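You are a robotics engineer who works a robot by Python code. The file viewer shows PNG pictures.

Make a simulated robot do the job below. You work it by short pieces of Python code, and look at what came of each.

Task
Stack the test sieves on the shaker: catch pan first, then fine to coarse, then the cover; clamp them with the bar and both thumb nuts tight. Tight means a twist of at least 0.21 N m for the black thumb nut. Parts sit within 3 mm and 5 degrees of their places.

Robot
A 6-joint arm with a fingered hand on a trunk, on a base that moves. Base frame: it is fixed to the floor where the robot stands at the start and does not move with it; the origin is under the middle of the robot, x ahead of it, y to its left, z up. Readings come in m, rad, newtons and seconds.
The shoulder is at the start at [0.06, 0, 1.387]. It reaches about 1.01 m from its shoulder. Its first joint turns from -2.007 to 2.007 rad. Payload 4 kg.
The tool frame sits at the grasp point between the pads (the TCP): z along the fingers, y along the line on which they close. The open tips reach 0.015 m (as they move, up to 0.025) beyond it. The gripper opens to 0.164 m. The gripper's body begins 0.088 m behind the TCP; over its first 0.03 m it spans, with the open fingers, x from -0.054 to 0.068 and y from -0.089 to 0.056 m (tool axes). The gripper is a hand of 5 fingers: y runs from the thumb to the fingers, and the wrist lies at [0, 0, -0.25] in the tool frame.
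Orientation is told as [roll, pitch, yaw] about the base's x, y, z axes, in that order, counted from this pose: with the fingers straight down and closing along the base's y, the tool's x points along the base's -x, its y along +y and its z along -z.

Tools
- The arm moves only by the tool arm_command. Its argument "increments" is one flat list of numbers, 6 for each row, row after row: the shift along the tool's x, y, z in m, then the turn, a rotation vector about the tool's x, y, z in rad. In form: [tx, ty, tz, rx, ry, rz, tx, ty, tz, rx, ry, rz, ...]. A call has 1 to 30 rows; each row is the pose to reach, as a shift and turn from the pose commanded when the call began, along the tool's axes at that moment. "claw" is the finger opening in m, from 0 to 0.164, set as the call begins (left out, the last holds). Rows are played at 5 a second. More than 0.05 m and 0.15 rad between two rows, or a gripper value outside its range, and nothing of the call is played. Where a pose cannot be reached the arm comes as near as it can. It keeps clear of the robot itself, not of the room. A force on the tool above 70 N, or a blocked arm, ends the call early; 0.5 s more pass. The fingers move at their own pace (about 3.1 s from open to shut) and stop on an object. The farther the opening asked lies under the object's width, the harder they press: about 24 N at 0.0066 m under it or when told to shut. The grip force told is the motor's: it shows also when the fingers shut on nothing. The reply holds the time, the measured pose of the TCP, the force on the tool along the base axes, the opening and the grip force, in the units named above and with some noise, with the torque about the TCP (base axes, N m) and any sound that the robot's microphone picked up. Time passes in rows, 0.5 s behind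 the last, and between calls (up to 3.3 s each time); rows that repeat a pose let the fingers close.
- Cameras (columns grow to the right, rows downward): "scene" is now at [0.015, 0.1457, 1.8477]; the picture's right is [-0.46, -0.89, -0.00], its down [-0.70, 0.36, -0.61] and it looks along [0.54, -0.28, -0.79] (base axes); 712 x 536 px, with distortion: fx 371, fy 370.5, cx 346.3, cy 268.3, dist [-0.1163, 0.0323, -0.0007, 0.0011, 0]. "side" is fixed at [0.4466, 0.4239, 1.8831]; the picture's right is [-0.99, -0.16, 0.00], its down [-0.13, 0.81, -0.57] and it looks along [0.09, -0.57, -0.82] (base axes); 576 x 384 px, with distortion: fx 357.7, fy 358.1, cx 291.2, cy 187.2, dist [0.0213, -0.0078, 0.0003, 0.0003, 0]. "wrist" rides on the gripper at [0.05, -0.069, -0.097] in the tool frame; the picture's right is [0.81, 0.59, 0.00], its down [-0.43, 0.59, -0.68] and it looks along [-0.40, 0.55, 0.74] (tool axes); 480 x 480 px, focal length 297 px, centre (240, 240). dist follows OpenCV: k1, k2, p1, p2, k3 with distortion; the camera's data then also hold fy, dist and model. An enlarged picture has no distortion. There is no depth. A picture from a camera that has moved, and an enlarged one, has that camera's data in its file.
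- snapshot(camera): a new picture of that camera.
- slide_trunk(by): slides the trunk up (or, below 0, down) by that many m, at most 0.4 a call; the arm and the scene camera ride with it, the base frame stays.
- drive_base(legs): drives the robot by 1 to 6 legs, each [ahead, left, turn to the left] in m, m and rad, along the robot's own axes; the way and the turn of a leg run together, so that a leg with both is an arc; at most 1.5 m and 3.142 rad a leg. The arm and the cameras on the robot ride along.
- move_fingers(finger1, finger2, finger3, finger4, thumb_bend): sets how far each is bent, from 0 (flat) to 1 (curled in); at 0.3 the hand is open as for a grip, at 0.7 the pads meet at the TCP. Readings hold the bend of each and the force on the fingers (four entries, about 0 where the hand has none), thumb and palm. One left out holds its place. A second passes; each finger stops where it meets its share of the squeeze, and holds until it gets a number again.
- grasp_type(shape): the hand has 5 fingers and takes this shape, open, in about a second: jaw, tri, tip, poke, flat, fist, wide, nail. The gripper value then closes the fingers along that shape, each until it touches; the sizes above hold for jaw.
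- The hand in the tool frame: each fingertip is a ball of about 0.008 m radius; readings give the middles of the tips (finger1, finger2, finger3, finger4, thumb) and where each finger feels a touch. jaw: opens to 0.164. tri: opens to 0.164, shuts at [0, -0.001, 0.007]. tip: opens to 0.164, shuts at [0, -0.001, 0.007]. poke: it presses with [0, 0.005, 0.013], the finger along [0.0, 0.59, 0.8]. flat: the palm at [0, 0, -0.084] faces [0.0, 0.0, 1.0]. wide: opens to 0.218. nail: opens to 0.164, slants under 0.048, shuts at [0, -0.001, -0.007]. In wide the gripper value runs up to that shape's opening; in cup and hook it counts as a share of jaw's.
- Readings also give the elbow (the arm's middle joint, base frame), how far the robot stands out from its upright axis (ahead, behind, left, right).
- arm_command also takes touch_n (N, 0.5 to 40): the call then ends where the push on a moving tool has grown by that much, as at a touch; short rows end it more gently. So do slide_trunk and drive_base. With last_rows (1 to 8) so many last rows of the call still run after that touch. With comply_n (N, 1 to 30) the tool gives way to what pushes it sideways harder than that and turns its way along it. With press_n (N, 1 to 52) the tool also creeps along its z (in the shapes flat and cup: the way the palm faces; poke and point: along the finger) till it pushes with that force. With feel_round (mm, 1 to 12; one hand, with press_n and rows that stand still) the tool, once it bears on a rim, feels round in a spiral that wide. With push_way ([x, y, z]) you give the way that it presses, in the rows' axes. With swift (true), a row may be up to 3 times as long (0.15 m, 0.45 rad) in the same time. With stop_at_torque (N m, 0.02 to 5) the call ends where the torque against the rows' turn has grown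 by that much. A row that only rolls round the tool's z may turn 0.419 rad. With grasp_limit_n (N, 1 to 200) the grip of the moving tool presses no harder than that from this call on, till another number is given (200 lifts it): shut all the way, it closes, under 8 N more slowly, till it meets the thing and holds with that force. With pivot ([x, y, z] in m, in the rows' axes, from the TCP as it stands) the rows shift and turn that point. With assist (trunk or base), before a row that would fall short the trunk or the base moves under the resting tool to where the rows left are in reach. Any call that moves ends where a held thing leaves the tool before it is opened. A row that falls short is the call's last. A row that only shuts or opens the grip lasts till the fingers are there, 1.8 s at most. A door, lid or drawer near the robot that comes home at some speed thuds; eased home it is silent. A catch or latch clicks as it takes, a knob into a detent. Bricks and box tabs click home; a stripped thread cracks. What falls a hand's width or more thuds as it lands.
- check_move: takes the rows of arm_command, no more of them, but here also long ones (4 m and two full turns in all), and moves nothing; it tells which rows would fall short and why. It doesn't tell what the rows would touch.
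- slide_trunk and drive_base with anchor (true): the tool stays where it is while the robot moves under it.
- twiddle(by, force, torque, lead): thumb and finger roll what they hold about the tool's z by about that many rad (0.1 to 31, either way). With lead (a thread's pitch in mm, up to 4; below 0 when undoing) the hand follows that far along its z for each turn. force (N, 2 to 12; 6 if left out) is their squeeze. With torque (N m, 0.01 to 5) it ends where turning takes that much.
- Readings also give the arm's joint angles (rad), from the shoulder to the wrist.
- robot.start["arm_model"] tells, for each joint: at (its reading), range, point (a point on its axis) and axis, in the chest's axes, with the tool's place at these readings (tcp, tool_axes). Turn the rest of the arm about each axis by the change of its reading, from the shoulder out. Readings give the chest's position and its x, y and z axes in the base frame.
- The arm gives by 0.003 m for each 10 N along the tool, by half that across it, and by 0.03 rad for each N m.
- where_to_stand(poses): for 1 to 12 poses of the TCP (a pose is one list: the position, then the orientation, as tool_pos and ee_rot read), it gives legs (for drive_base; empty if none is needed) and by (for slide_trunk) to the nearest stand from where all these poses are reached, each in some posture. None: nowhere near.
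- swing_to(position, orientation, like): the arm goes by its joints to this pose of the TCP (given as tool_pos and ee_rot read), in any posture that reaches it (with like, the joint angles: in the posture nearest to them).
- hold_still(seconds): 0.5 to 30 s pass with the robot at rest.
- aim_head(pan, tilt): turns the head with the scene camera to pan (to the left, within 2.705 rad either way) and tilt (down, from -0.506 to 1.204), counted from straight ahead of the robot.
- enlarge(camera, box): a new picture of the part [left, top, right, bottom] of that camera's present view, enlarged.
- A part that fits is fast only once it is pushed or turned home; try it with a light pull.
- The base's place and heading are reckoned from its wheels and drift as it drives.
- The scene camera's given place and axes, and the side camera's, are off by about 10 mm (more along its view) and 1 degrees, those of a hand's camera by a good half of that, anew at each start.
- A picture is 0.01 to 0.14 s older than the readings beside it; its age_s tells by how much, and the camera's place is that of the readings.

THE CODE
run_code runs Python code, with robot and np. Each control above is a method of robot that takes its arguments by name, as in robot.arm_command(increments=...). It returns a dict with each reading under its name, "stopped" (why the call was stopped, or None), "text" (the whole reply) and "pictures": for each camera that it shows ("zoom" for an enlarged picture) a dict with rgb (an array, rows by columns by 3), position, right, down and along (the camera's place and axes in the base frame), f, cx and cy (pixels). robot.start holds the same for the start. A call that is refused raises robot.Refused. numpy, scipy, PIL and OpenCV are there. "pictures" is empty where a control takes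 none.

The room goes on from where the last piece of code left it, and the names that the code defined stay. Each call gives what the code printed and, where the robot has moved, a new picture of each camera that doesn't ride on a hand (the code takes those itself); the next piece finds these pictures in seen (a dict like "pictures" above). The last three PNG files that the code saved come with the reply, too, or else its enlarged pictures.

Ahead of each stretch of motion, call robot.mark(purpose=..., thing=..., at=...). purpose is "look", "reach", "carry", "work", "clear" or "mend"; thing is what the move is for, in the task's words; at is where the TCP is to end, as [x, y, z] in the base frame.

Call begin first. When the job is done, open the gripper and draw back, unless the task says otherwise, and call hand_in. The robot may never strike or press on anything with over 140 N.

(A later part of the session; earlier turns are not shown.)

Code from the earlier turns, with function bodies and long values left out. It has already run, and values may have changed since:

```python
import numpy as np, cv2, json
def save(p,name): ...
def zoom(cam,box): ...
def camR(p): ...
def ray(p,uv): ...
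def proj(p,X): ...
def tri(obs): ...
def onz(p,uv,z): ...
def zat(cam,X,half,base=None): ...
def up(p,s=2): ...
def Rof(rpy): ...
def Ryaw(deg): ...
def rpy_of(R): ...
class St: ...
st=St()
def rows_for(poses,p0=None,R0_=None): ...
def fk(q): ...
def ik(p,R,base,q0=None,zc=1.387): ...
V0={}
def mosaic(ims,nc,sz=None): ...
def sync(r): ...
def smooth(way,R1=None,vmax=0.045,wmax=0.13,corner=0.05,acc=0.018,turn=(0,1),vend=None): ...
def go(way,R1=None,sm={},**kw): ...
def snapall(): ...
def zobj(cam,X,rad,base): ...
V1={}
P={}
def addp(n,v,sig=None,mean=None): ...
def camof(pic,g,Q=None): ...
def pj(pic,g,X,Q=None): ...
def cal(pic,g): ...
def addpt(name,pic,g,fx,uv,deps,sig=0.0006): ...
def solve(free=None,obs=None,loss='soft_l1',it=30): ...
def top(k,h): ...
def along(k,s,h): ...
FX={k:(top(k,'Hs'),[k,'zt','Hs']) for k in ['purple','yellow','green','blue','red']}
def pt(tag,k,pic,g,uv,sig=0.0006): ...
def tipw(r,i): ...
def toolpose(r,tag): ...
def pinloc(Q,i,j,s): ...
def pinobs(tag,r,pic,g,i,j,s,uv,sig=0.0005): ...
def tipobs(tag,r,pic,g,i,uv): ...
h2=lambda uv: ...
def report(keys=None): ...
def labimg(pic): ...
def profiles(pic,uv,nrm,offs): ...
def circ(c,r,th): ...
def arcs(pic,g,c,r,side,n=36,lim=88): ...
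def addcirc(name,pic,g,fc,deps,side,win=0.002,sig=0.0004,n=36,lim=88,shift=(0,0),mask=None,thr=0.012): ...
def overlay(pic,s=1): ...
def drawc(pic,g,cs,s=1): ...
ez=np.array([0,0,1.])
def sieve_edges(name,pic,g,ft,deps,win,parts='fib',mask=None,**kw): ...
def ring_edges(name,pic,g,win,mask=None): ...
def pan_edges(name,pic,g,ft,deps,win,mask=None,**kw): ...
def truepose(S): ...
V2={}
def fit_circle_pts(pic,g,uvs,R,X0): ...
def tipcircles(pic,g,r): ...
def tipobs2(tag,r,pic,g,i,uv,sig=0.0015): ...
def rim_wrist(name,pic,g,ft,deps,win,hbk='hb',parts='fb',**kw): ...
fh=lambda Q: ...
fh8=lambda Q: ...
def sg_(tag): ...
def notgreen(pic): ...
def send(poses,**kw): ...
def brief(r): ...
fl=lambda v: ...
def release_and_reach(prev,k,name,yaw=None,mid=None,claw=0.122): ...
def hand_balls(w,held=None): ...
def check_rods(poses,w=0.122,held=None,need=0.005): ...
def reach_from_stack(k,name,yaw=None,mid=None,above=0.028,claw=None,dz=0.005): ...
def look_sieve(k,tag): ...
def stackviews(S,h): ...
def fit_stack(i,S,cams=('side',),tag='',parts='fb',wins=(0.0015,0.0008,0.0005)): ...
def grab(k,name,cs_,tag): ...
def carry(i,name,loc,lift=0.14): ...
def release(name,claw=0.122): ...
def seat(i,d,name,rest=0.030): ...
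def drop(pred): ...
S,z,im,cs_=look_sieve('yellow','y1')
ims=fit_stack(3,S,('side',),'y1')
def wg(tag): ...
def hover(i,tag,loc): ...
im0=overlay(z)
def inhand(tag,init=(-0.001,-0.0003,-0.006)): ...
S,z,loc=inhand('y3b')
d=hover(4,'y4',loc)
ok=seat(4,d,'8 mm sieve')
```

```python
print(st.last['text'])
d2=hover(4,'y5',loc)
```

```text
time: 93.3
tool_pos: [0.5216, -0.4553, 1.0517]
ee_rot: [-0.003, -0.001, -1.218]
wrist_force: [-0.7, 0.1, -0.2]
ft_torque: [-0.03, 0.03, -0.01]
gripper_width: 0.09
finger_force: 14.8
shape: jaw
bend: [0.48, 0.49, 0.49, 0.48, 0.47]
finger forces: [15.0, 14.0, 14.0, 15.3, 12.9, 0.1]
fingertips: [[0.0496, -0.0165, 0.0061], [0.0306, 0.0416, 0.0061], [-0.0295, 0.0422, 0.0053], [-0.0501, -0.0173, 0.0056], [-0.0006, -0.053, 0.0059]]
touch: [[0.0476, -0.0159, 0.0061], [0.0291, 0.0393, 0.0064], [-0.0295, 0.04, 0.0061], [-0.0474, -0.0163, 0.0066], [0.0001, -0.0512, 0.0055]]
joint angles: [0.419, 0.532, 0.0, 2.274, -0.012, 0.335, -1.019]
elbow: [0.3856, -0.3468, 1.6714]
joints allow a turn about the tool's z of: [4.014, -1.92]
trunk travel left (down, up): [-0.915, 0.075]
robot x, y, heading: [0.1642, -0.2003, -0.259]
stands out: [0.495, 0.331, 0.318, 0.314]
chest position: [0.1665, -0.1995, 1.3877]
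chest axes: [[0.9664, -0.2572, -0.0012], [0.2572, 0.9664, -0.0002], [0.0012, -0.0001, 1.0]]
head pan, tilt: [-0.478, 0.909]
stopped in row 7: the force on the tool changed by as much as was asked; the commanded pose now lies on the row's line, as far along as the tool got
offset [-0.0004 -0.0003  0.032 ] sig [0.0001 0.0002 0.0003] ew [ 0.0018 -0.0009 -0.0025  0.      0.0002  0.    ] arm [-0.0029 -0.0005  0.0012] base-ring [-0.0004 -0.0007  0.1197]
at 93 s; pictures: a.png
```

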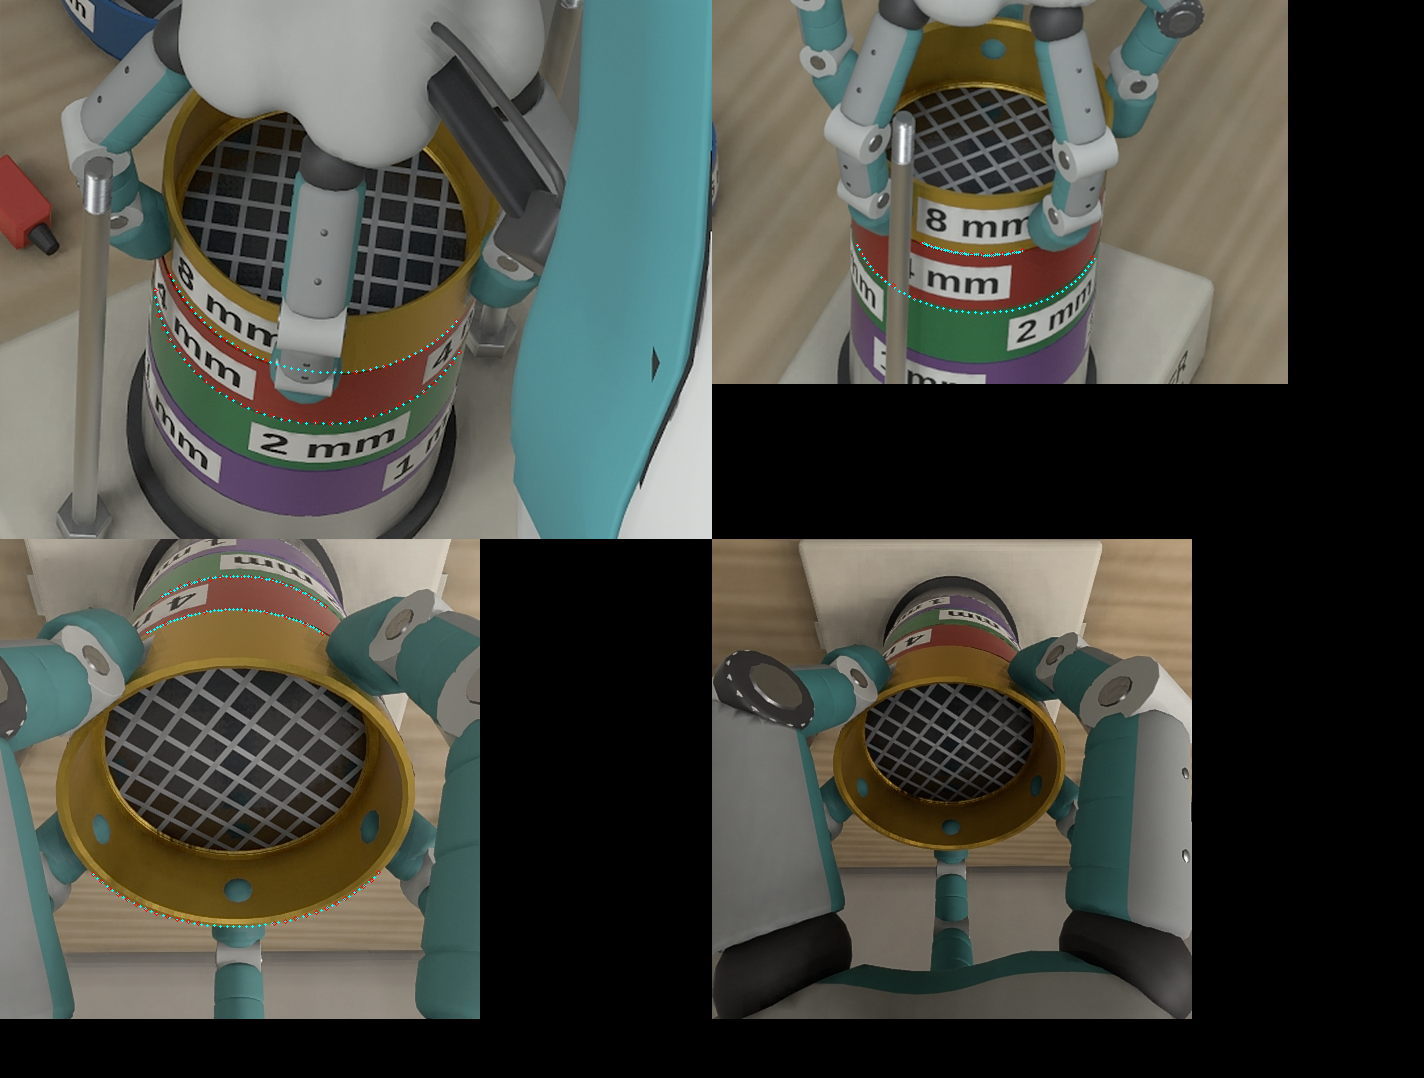

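```python
p0=st.p.copy()
r=send([(p0+[0.0005,0.0003,-z],st.R) for z in (0.001,0.002,0.003,0.004)],touch_n=5)
d2=hover(4,'y6',loc)
```

```text
t 94.4 stop stopped in row 3: the force on the tool changed by as much as was asked; the commanded pose now lies on the row's line, as far along as the tool got pos [ 0.521  -0.4546  1.0516] rot [-0.17, -0.11, -69.84] F [0.8, -0.4, 0.1] T [-0.06, 0.01, 0.0] w 0.0899 ff 15.1 [14.2, 13.9, 14.4, 15.8, 12.5, 0.1]
offset [0.0004 0.0001 0.0313] sig [0.0001 0.0002 0.0003] ew [-0.     -0.0004 -0.0027  0.0002 -0.     -0.    ] arm [-0.0025 -0.0004  0.0008] base-ring [-0.0004 -0.0007  0.1199]
at 94 s; pictures: scene, side, a.png
```

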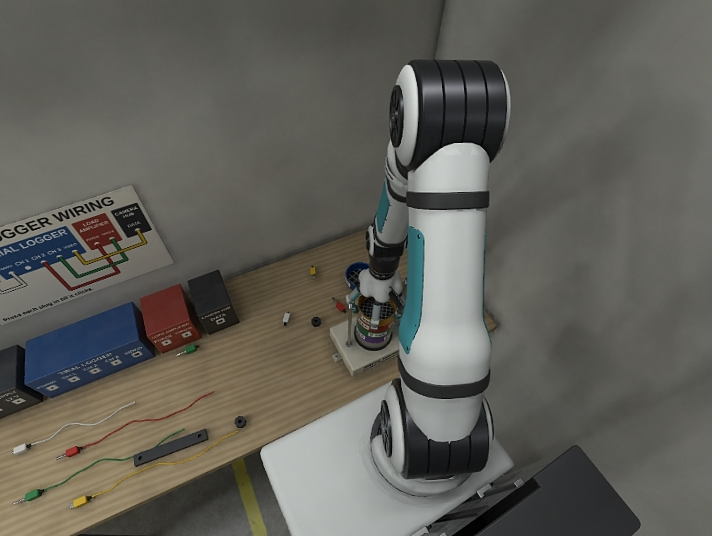

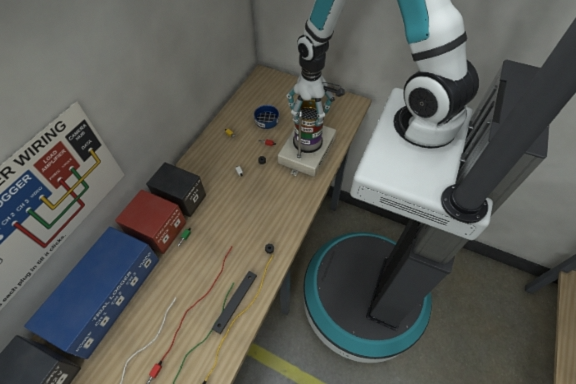

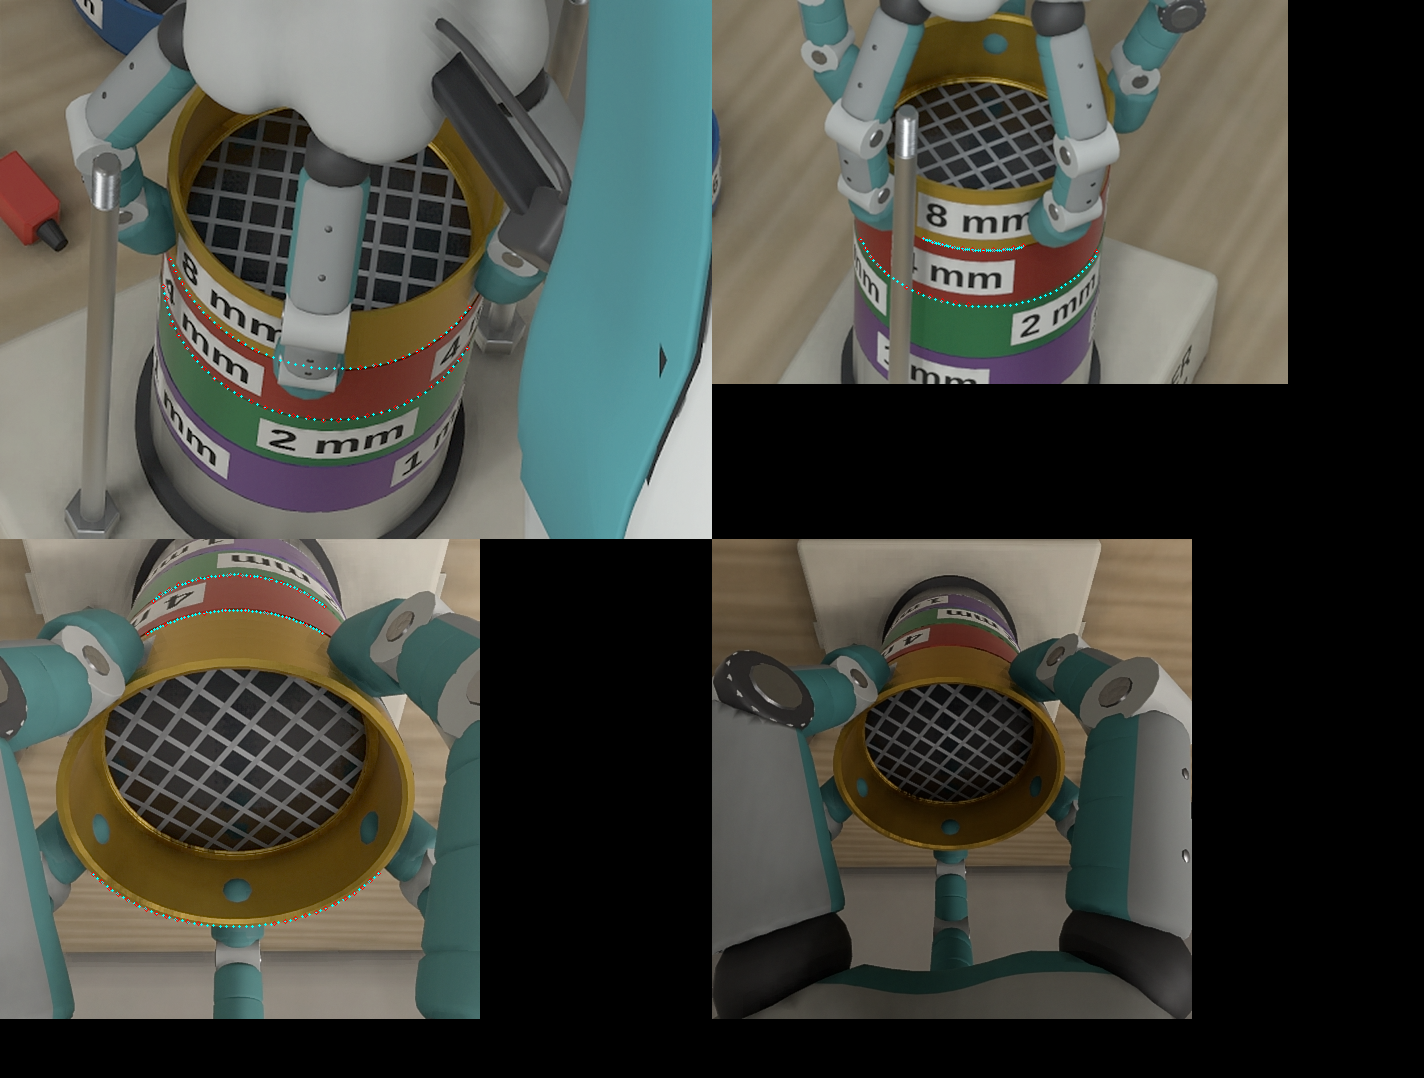

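```python
drop(lambda s:'y5' in s or 'y6' in s)
release('8 mm sieve',0.124)
r=reach_from_stack('blue','16 mm sieve')
S,z,im,cs_=look_sieve('blue','b1')
ims=fit_stack(4,S,('side','scene'),'b1')
save(mosaic([im,S['wrist']]+ims,2),'b.png')
```

```text
t 96.8 stop None pos [ 0.5227 -0.4541  1.051 ] rot [-0.11, 0.0, -69.84] F [0.3, -0.1, 0.8] T [0.02, 0.0, 0.01] w 0.1201 ff 0.0 [0.0, 0.0, 0.0, 0.0, 0.1, 0.1]
   | mean force: [-0.03, -0.12, 0.17]
rows 15 rod clearance [0.0117 1.    ]
t 100.2 stop None pos [ 0.7034 -0.5884  0.9134] rot [-0.23, 0.0, -69.9] F [0.6, 1.9, 0.4] T [-0.01, -0.02, 0.0] w 0.1201 ff 0.0 [0.0, 0.0, 0.0, 0.0, 0.0, 0.1]
blue seen at [ 0.706  -0.5854  0.8854] vs model [ 0.002   0.0003 -0.0006] n 59 med res 0.09 cmd err [ 0.0007 -0.0022 -0.0004]
stk4 rel. ring [ 0.0009 -0.001   0.1504]
at 100 s; pictures: scene, side, b.png
```

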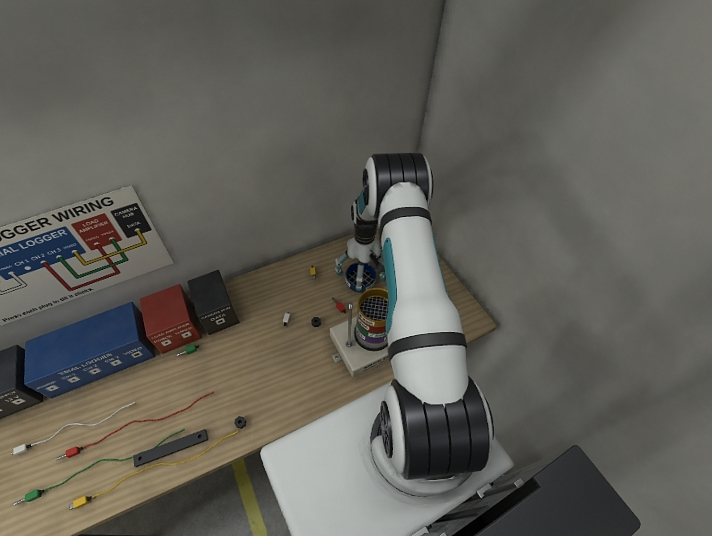

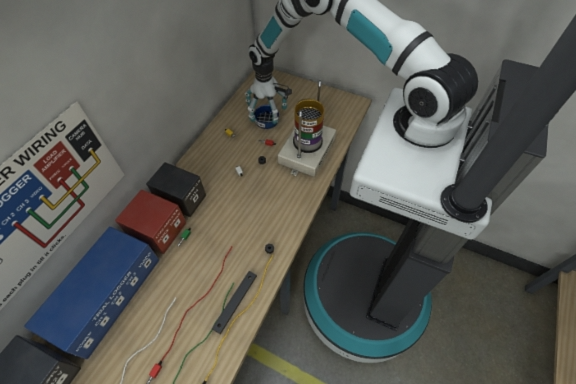

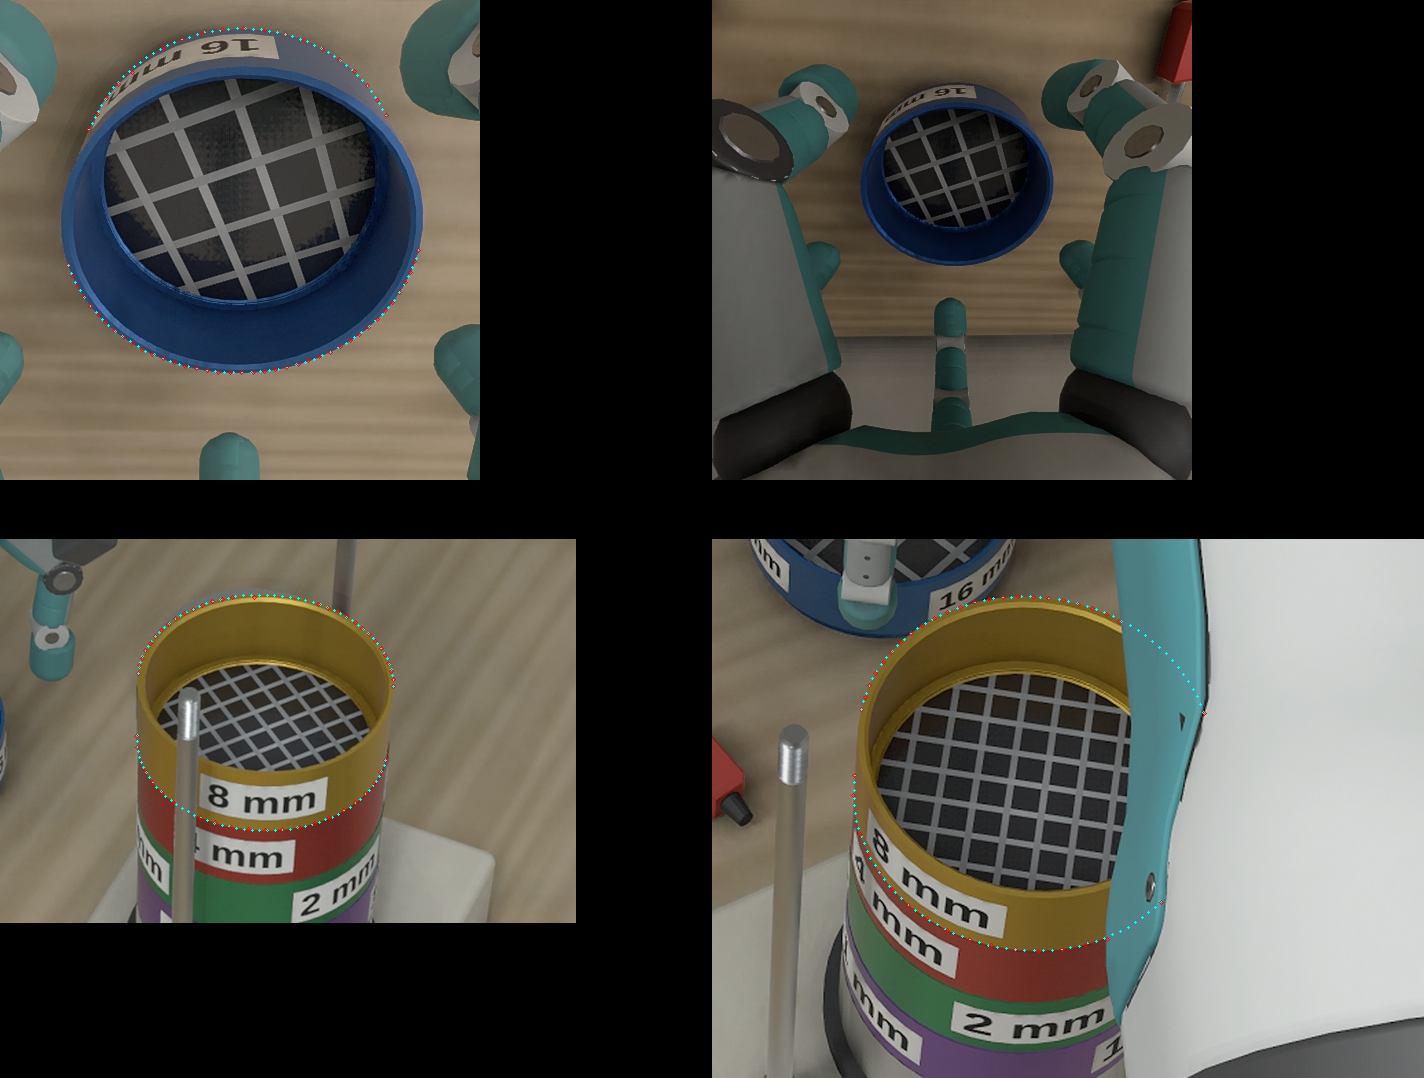

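```python
r=grab('blue','16 mm sieve',cs_,'b2')
S,z,loc=inhand('b3'); assert np.linalg.norm(loc[:2])<0.004 and abs(loc[2]+0.006)<0.003
ARM=np.array([-0.002,0.0007,0.0])
r=carry(5,'16 mm sieve',loc)
d=hover(5,'b4',loc)
```

```text
t 101.3 stop None pos [ 0.7066 -0.5852  0.8799] rot [-0.11, 0.0, -69.9] F [1.0, 0.7, 0.3] T [-0.02, 0.03, 0.02] w 0.1201 ff 0.1 [0.1, 0.0, 0.0, 0.0, 0.1, 0.0]
blue seen at [ 0.7046 -0.5853  0.8852] vs model [ 0.0006  0.0004 -0.0008] n 50 med res 0.12 cmd err [0.0003 0.0002 0.0001]
t 102.7 stop None pos [ 0.7065 -0.5852  0.8799] rot [-0.11, -0.11, -69.9] F [0.4, -0.1, 0.1] T [0.03, 0.04, 0.0] w 0.0952 ff 14.9 [13.9, 13.3, 12.6, 12.6, 12.3, 0.0]
   | mean force: [-0.14, -0.22, -0.13]
[[0.0487, -0.0163, 0.006], [0.0298, 0.0401, 0.0058], [-0.0289, 0.0399, 0.006], [-0.0477, -0.0159, 0.0072], [0.0008, -0.0506, 0.0062]]
in hand [-0.0015 -0.0002 -0.0053]
rows 17 rod clearance [1.27e-02 1.70e+01]
t 106.6 stop None pos [ 0.5243 -0.4552  1.0956] rot [-0.11, -0.11, -69.9] F [0.4, -0.3, -0.3] T [-0.01, -0.01, 0.0] w 0.0949 ff 15.2 [14.0, 14.0, 13.5, 12.9, 12.1, 0.0]
offset [0.0015 0.0008 0.0429] sig [0.0001 0.0002 0.0003] ew [-0.001   0.0004 -0.0006 -0.0003 -0.0001 -0.    ] arm [-0.0005  0.0014  0.0005] base-ring [ 0.0009 -0.001   0.1504]
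at 107 s; pictures: scene, side, a.png
```

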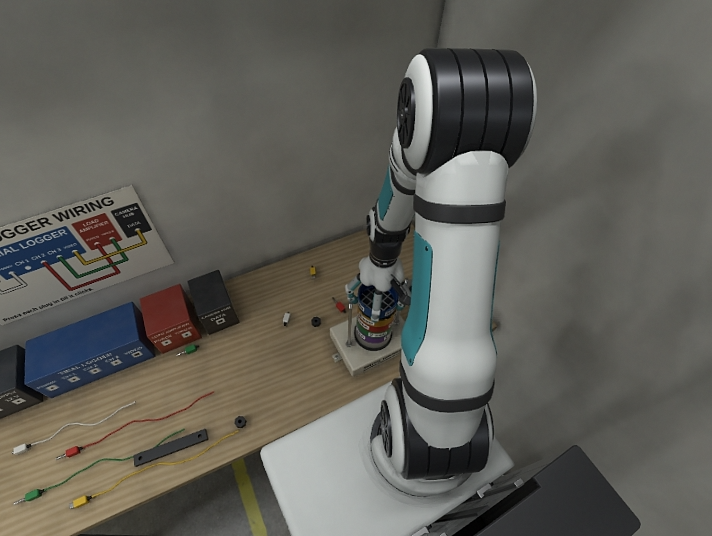

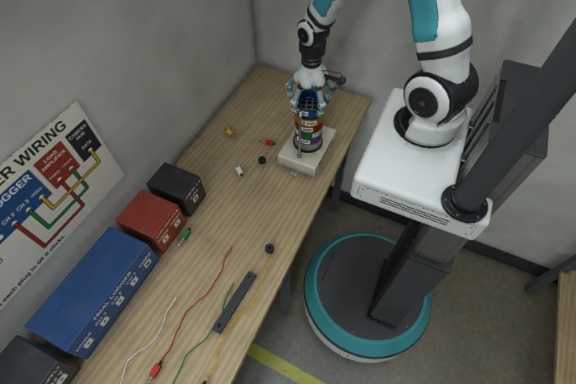

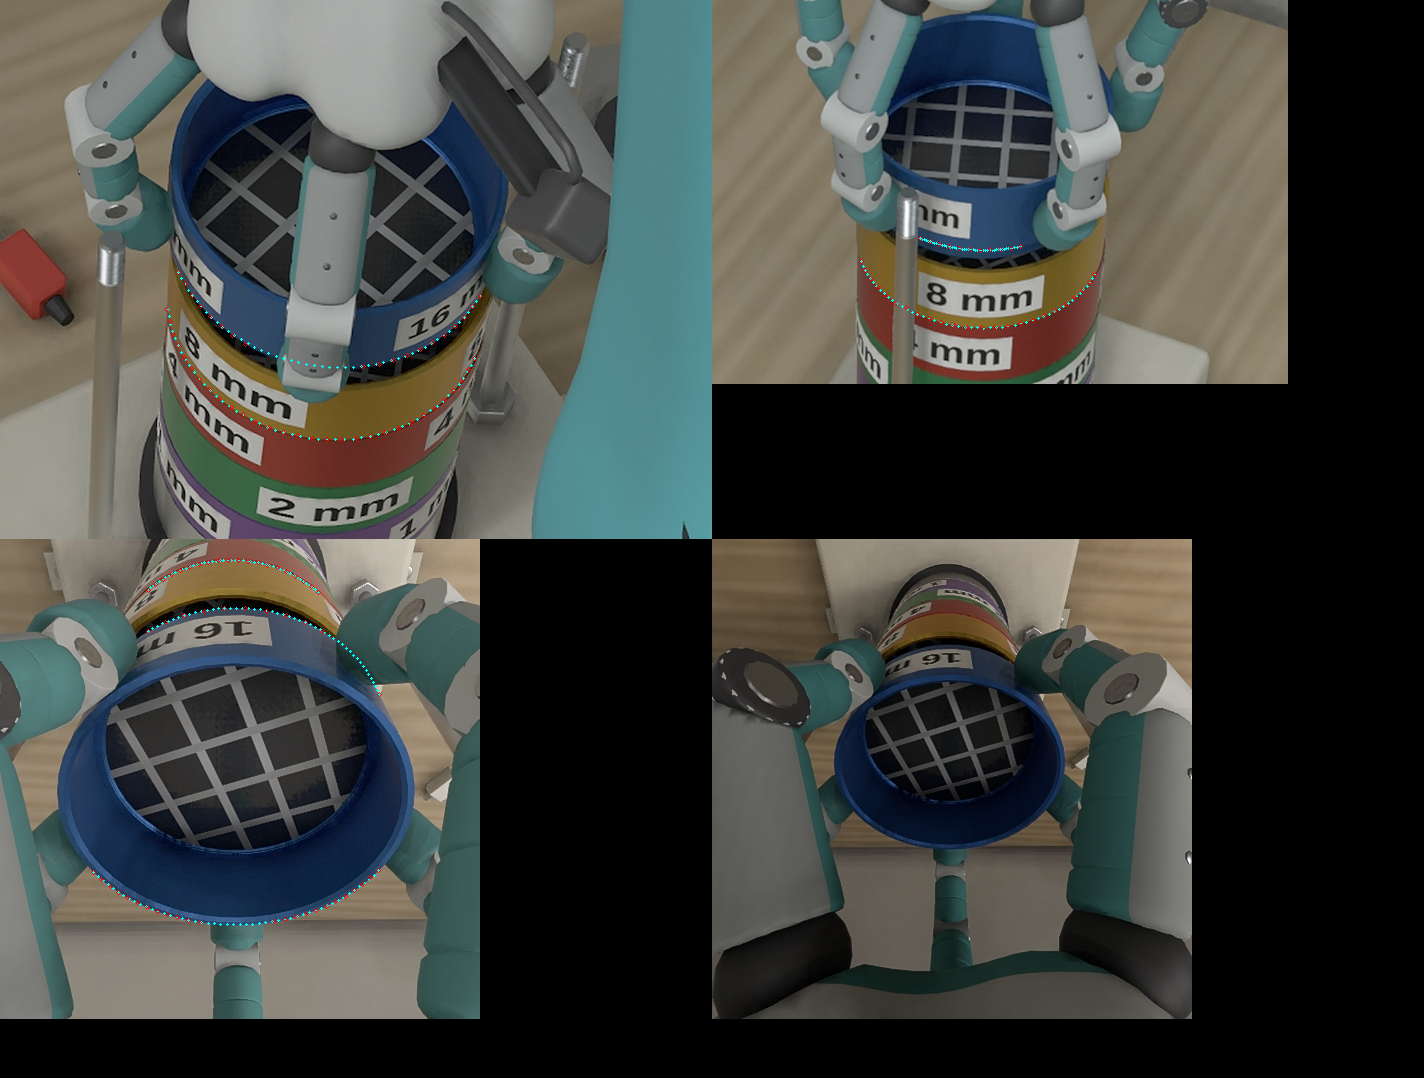

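```python
ok=seat(5,d,'16 mm sieve'); print(ok)
d2=hover(5,'b5',loc); drop(lambda s:'b5' in s)
addp('Rk',0.0195,0.003);addp('hk',0.012,0.004)
cv=[(V0['scene','cover'],'c_scene0','s0'),(V0['side','cover'],'c_side','d0'),(V2['scene','cover'],'c_scene','s2'),(V1['wrist','cover'],'c_wrist','w1')]
c=FX['knob'][0](P); print(c)
save(mosaic([drawc(p,g,[(c,0.0195),(c-[0,0,0.011],0.05)]) for p,g,t in cv],2),'b.png')
```

```text
t 108.4 stop stopped in row 7: the force on the tool changed by as much as was asked; the commanded pose now lies on the row's line, as far along as the tool got pos [ 0.5192 -0.4554  1.0826] rot [-0.23, 0.0, -69.9] F [1.1, -0.7, -0.1] T [0.04, 0.02, 0.02] w 0.095 ff 15.5 [13.4, 14.6, 13.9, 12.4, 12.0, 0.1]
sank 0.0115 of 0.0129 xy [-0.0014 -0.0032] asked [-0.0025  0.0002]
True
offset [-0.001  -0.      0.0304] sig [0.0001 0.0002 0.0003] ew [ 0.0007 -0.0016 -0.0017  0.0002  0.0002  0.0001] arm [-0.0005  0.0004  0.0005] base-ring [ 0.0009 -0.0011  0.1505]
[ 0.54921465 -0.68067918  0.86938437]
at 108 s; pictures: scene, side, a.png, b.png
```

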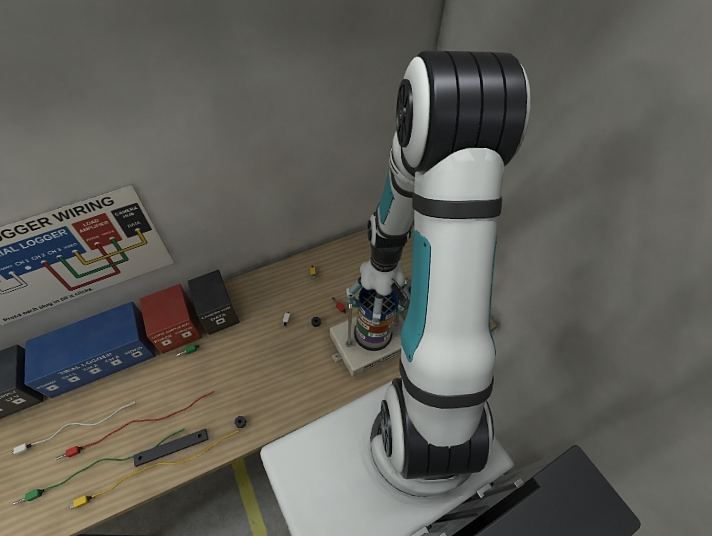

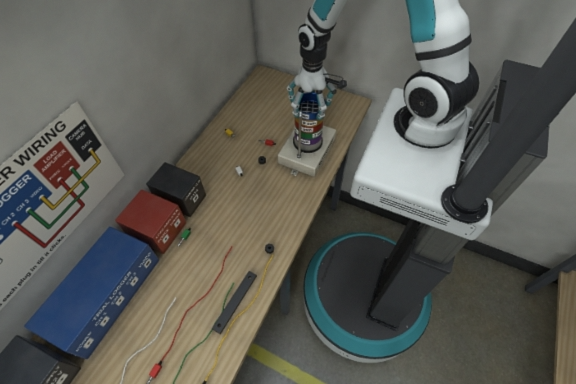

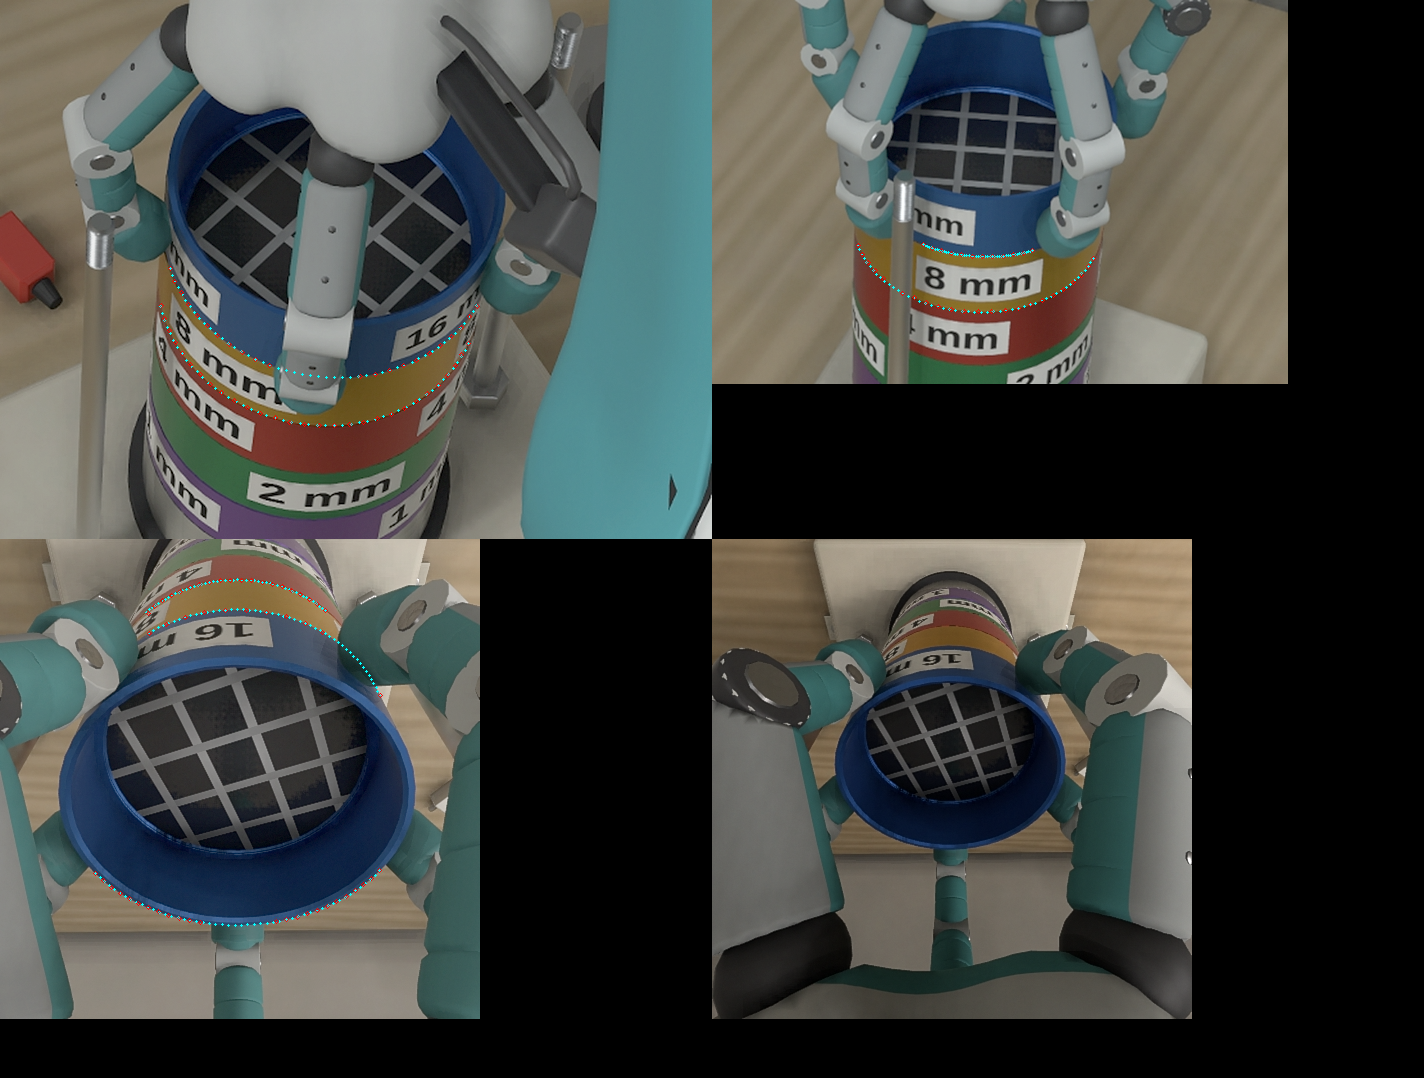

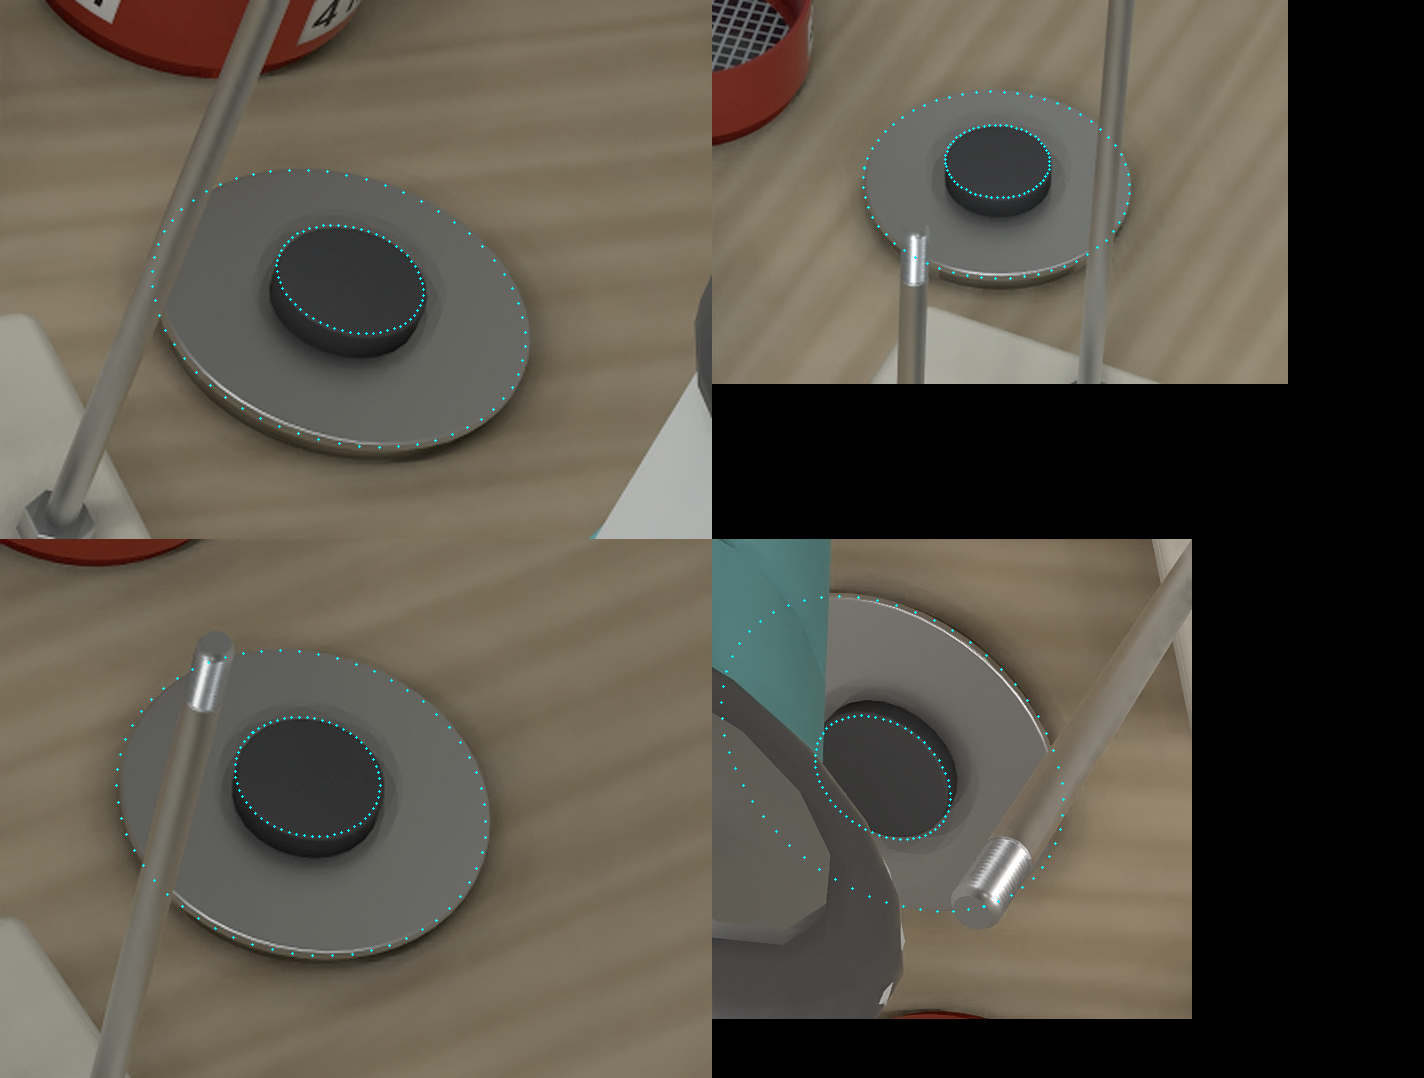

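```python
P['Rk'][:]=0.02; P['hk'][:]=0.01
fk_=FX['knob'][0]; dk=FX['knob'][1]
def knob_edges(name,pic,g,f,deps,win,plate=True,mask=None,sig=0.0004):
    addcirc((name,'kf'),pic,g,lambda Q:(f(Q),Q['Rk'][0]),deps+['Rk'],'far',win,n=20,lim=80,mask=mask,sig=sig)
    addcirc((name,'kb'),pic,g,lambda Q:(f(Q)-ez*Q['hk'],Q['Rk'][0]),deps+['Rk','hk'],'near',win,n=20,lim=80,mask=mask,sig=sig)
    if plate: addcirc((name,'pf'),pic,g,lambda Q:(f(Q)-ez*(Q['hk']+0.0005),Q['Ro'][0]),deps+['Ro','hk'],'far',win,n=30,lim=80,mask=mask,sig=sig)
drop(lambda s:"'knob'" in s and 'init' in s)
for win in [0.0015,0.001,0.0006]:
    for p,g,t in cv: knob_edges((t,'cover'),p,g,fk_,dk,win)
    sg=solve(free=['cover','Hk','hk','Rk'],loss='cauchy')
report(['cover','Hk','hk','Rk','zt'])
save(mosaic([overlay(p) for p,g,t in cv],2),'a.png')
release('16 mm sieve',0.122)
c=fk_(P)
poses=smooth([np.r_[st.p[:2],1.195],(c[0],c[1],1.18),(c[0],c[1],c[2]+0.035)],st.R,corner=[0.045,0.07],vmax=0.046)
check_rods(poses); check_rods(poses[3:],0.064) if False else None
robot.mark(purpose='reach',thing='cover',at=fl(c+[0,0,0.005]))
r=send(poses[:3]); r=send(poses[3:],claw=0.066) if False else None
```

```text
cover [ 0.5488 -0.6818] [0.0001 0.0002]
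Hk [0.0181] [0.0002]
hk [0.0086] [0.0002]
Rk [0.0198] [0.0001]
zt [0.8496] [0.]
t 110.0 stop None pos [ 0.5197 -0.4549  1.0823] rot [-0.11, -0.11, -69.9] F [0.3, -0.3, 0.2] T [0.0, 0.02, -0.01] w 0.1194 ff 0.1 [0.0, 0.0, 0.0, 0.0, 0.0, 0.0]
   | mean force: [0.0, -0.03, 0.45]
rows 15 rod clearance [0.0102 1.    ]
t 111.1 stop None pos [ 0.522  -0.4593  1.1755] rot [-0.17, -0.06, -69.79] F [-0.6, 0.6, 0.1] T [-0.02, 0.02, -0.02] w 0.1194 ff 0.1 [0.0, 0.0, 0.1, 0.0, 0.0, 0.0]
at 111 s; pictures: scene, side, a.png
```

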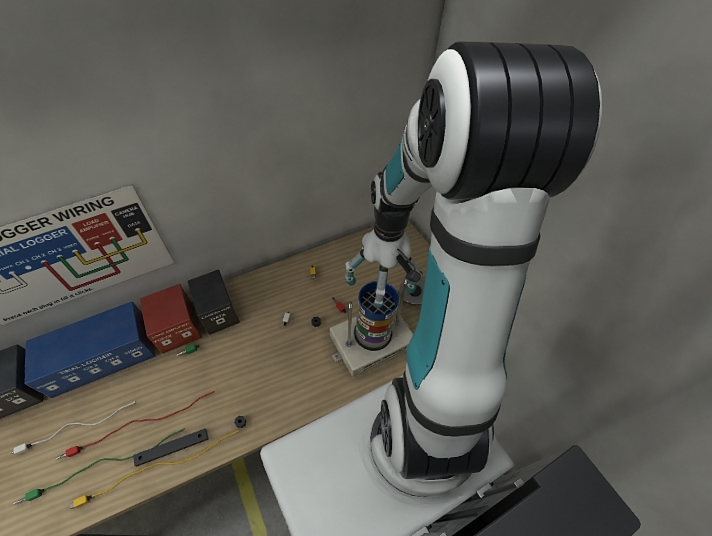

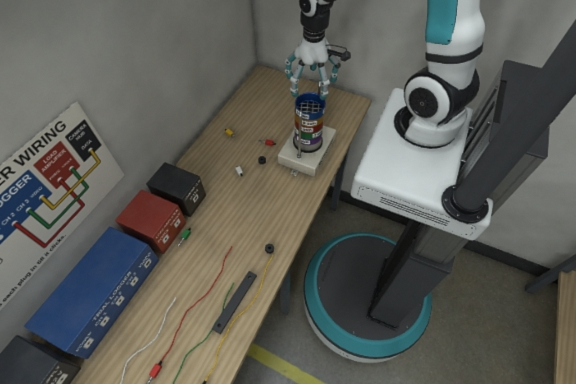

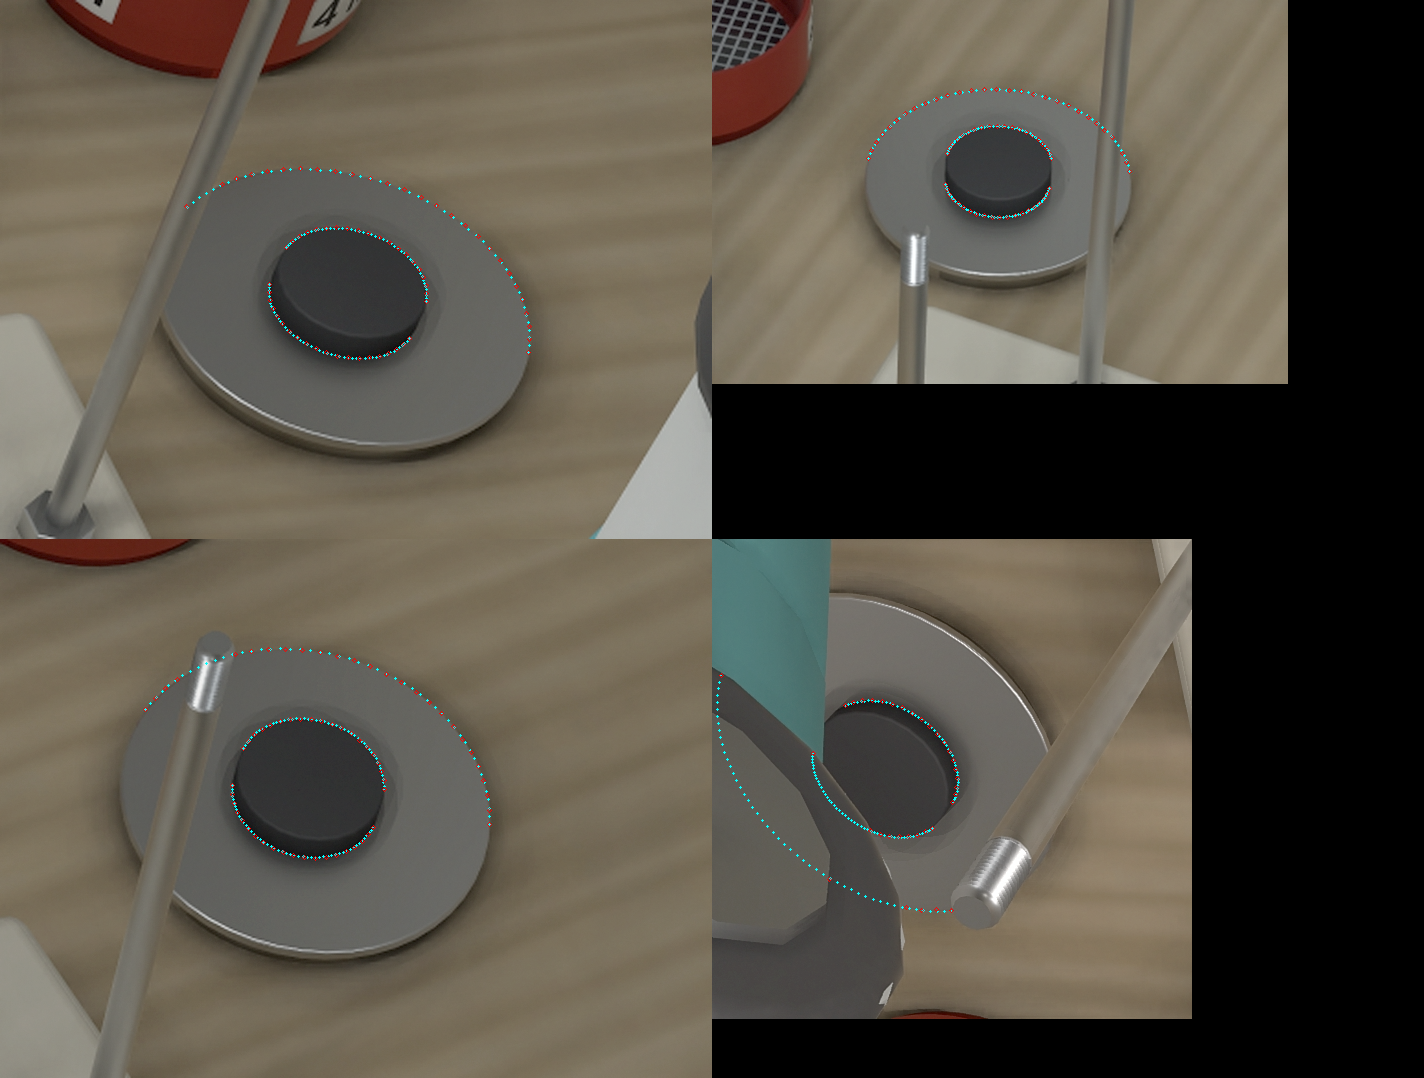

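```python
Sx=snapall(); Vx={'top':zobj('wrist',FX['ring'][0](P)+[0,0,0.18],0.1,Sx)}
c=fk_(P)
poses=smooth([st.p+[0.01,-0.07,0.012],(c[0],c[1],1.175),(c[0],c[1],c[2]+0.035)],st.R,corner=[0.04,0.07],vmax=0.046)
check_rods(poses,0.122); check_rods(poses,0.066)
r=send(poses,claw=0.066)
S=snapall(); g=wg('c1'); z=zobj('wrist',c,0.06,S)
addp('tmp3',c); f=lambda Q:Q['tmp3']
for win in [0.003,0.0015,0.0007]:
    knob_edges(('tmp','k'),z,g,f,['tmp3'],win,mask=notgreen(z)); solve(free=['tmp3'],loss='cauchy')
print(P['tmp3'],P['tmp3']-c,truepose(S)[0]-st.p,r['fingertips'])
im=overlay(z); drop(lambda s:"'tmp'" in s)
ims=fit_stack(5,S,('side','scene'),'c1')
save(mosaic([im,S['wrist']]+ims,2),'b.png'); save(mosaic([Sx['wrist'],Vx['top']],2),'a.png')
```

```text
rows 12 rod clearance [0.0402 1.    ]
rows 12 rod clearance [0.0431 2.    ]
t 114.5 stop None pos [ 0.55   -0.6827  0.9008] rot [-0.06, -0.06, -69.96] F [0.1, -1.1, 0.6] T [0.0, 0.02, 0.01] w 0.0651 ff 0.0 [0.0, 0.0, 0.1, 0.1, 0.1, 0.0]
[ 0.54969382 -0.68088143  0.86668424] [ 0.0008906   0.00095201 -0.00096927] [ 0.0007843  -0.00080313 -0.00296834] [[0.0378, -0.013, 0.0064], [0.0236, 0.0331, 0.0055], [-0.0241, 0.0336, 0.0075], [-0.0373, -0.0135, 0.0063], [0.0001, -0.0411, 0.0074]]
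stk5 rel. ring [-0.0003 -0.0008  0.1807]
at 115 s; pictures: scene, side, b.png, a.png
```

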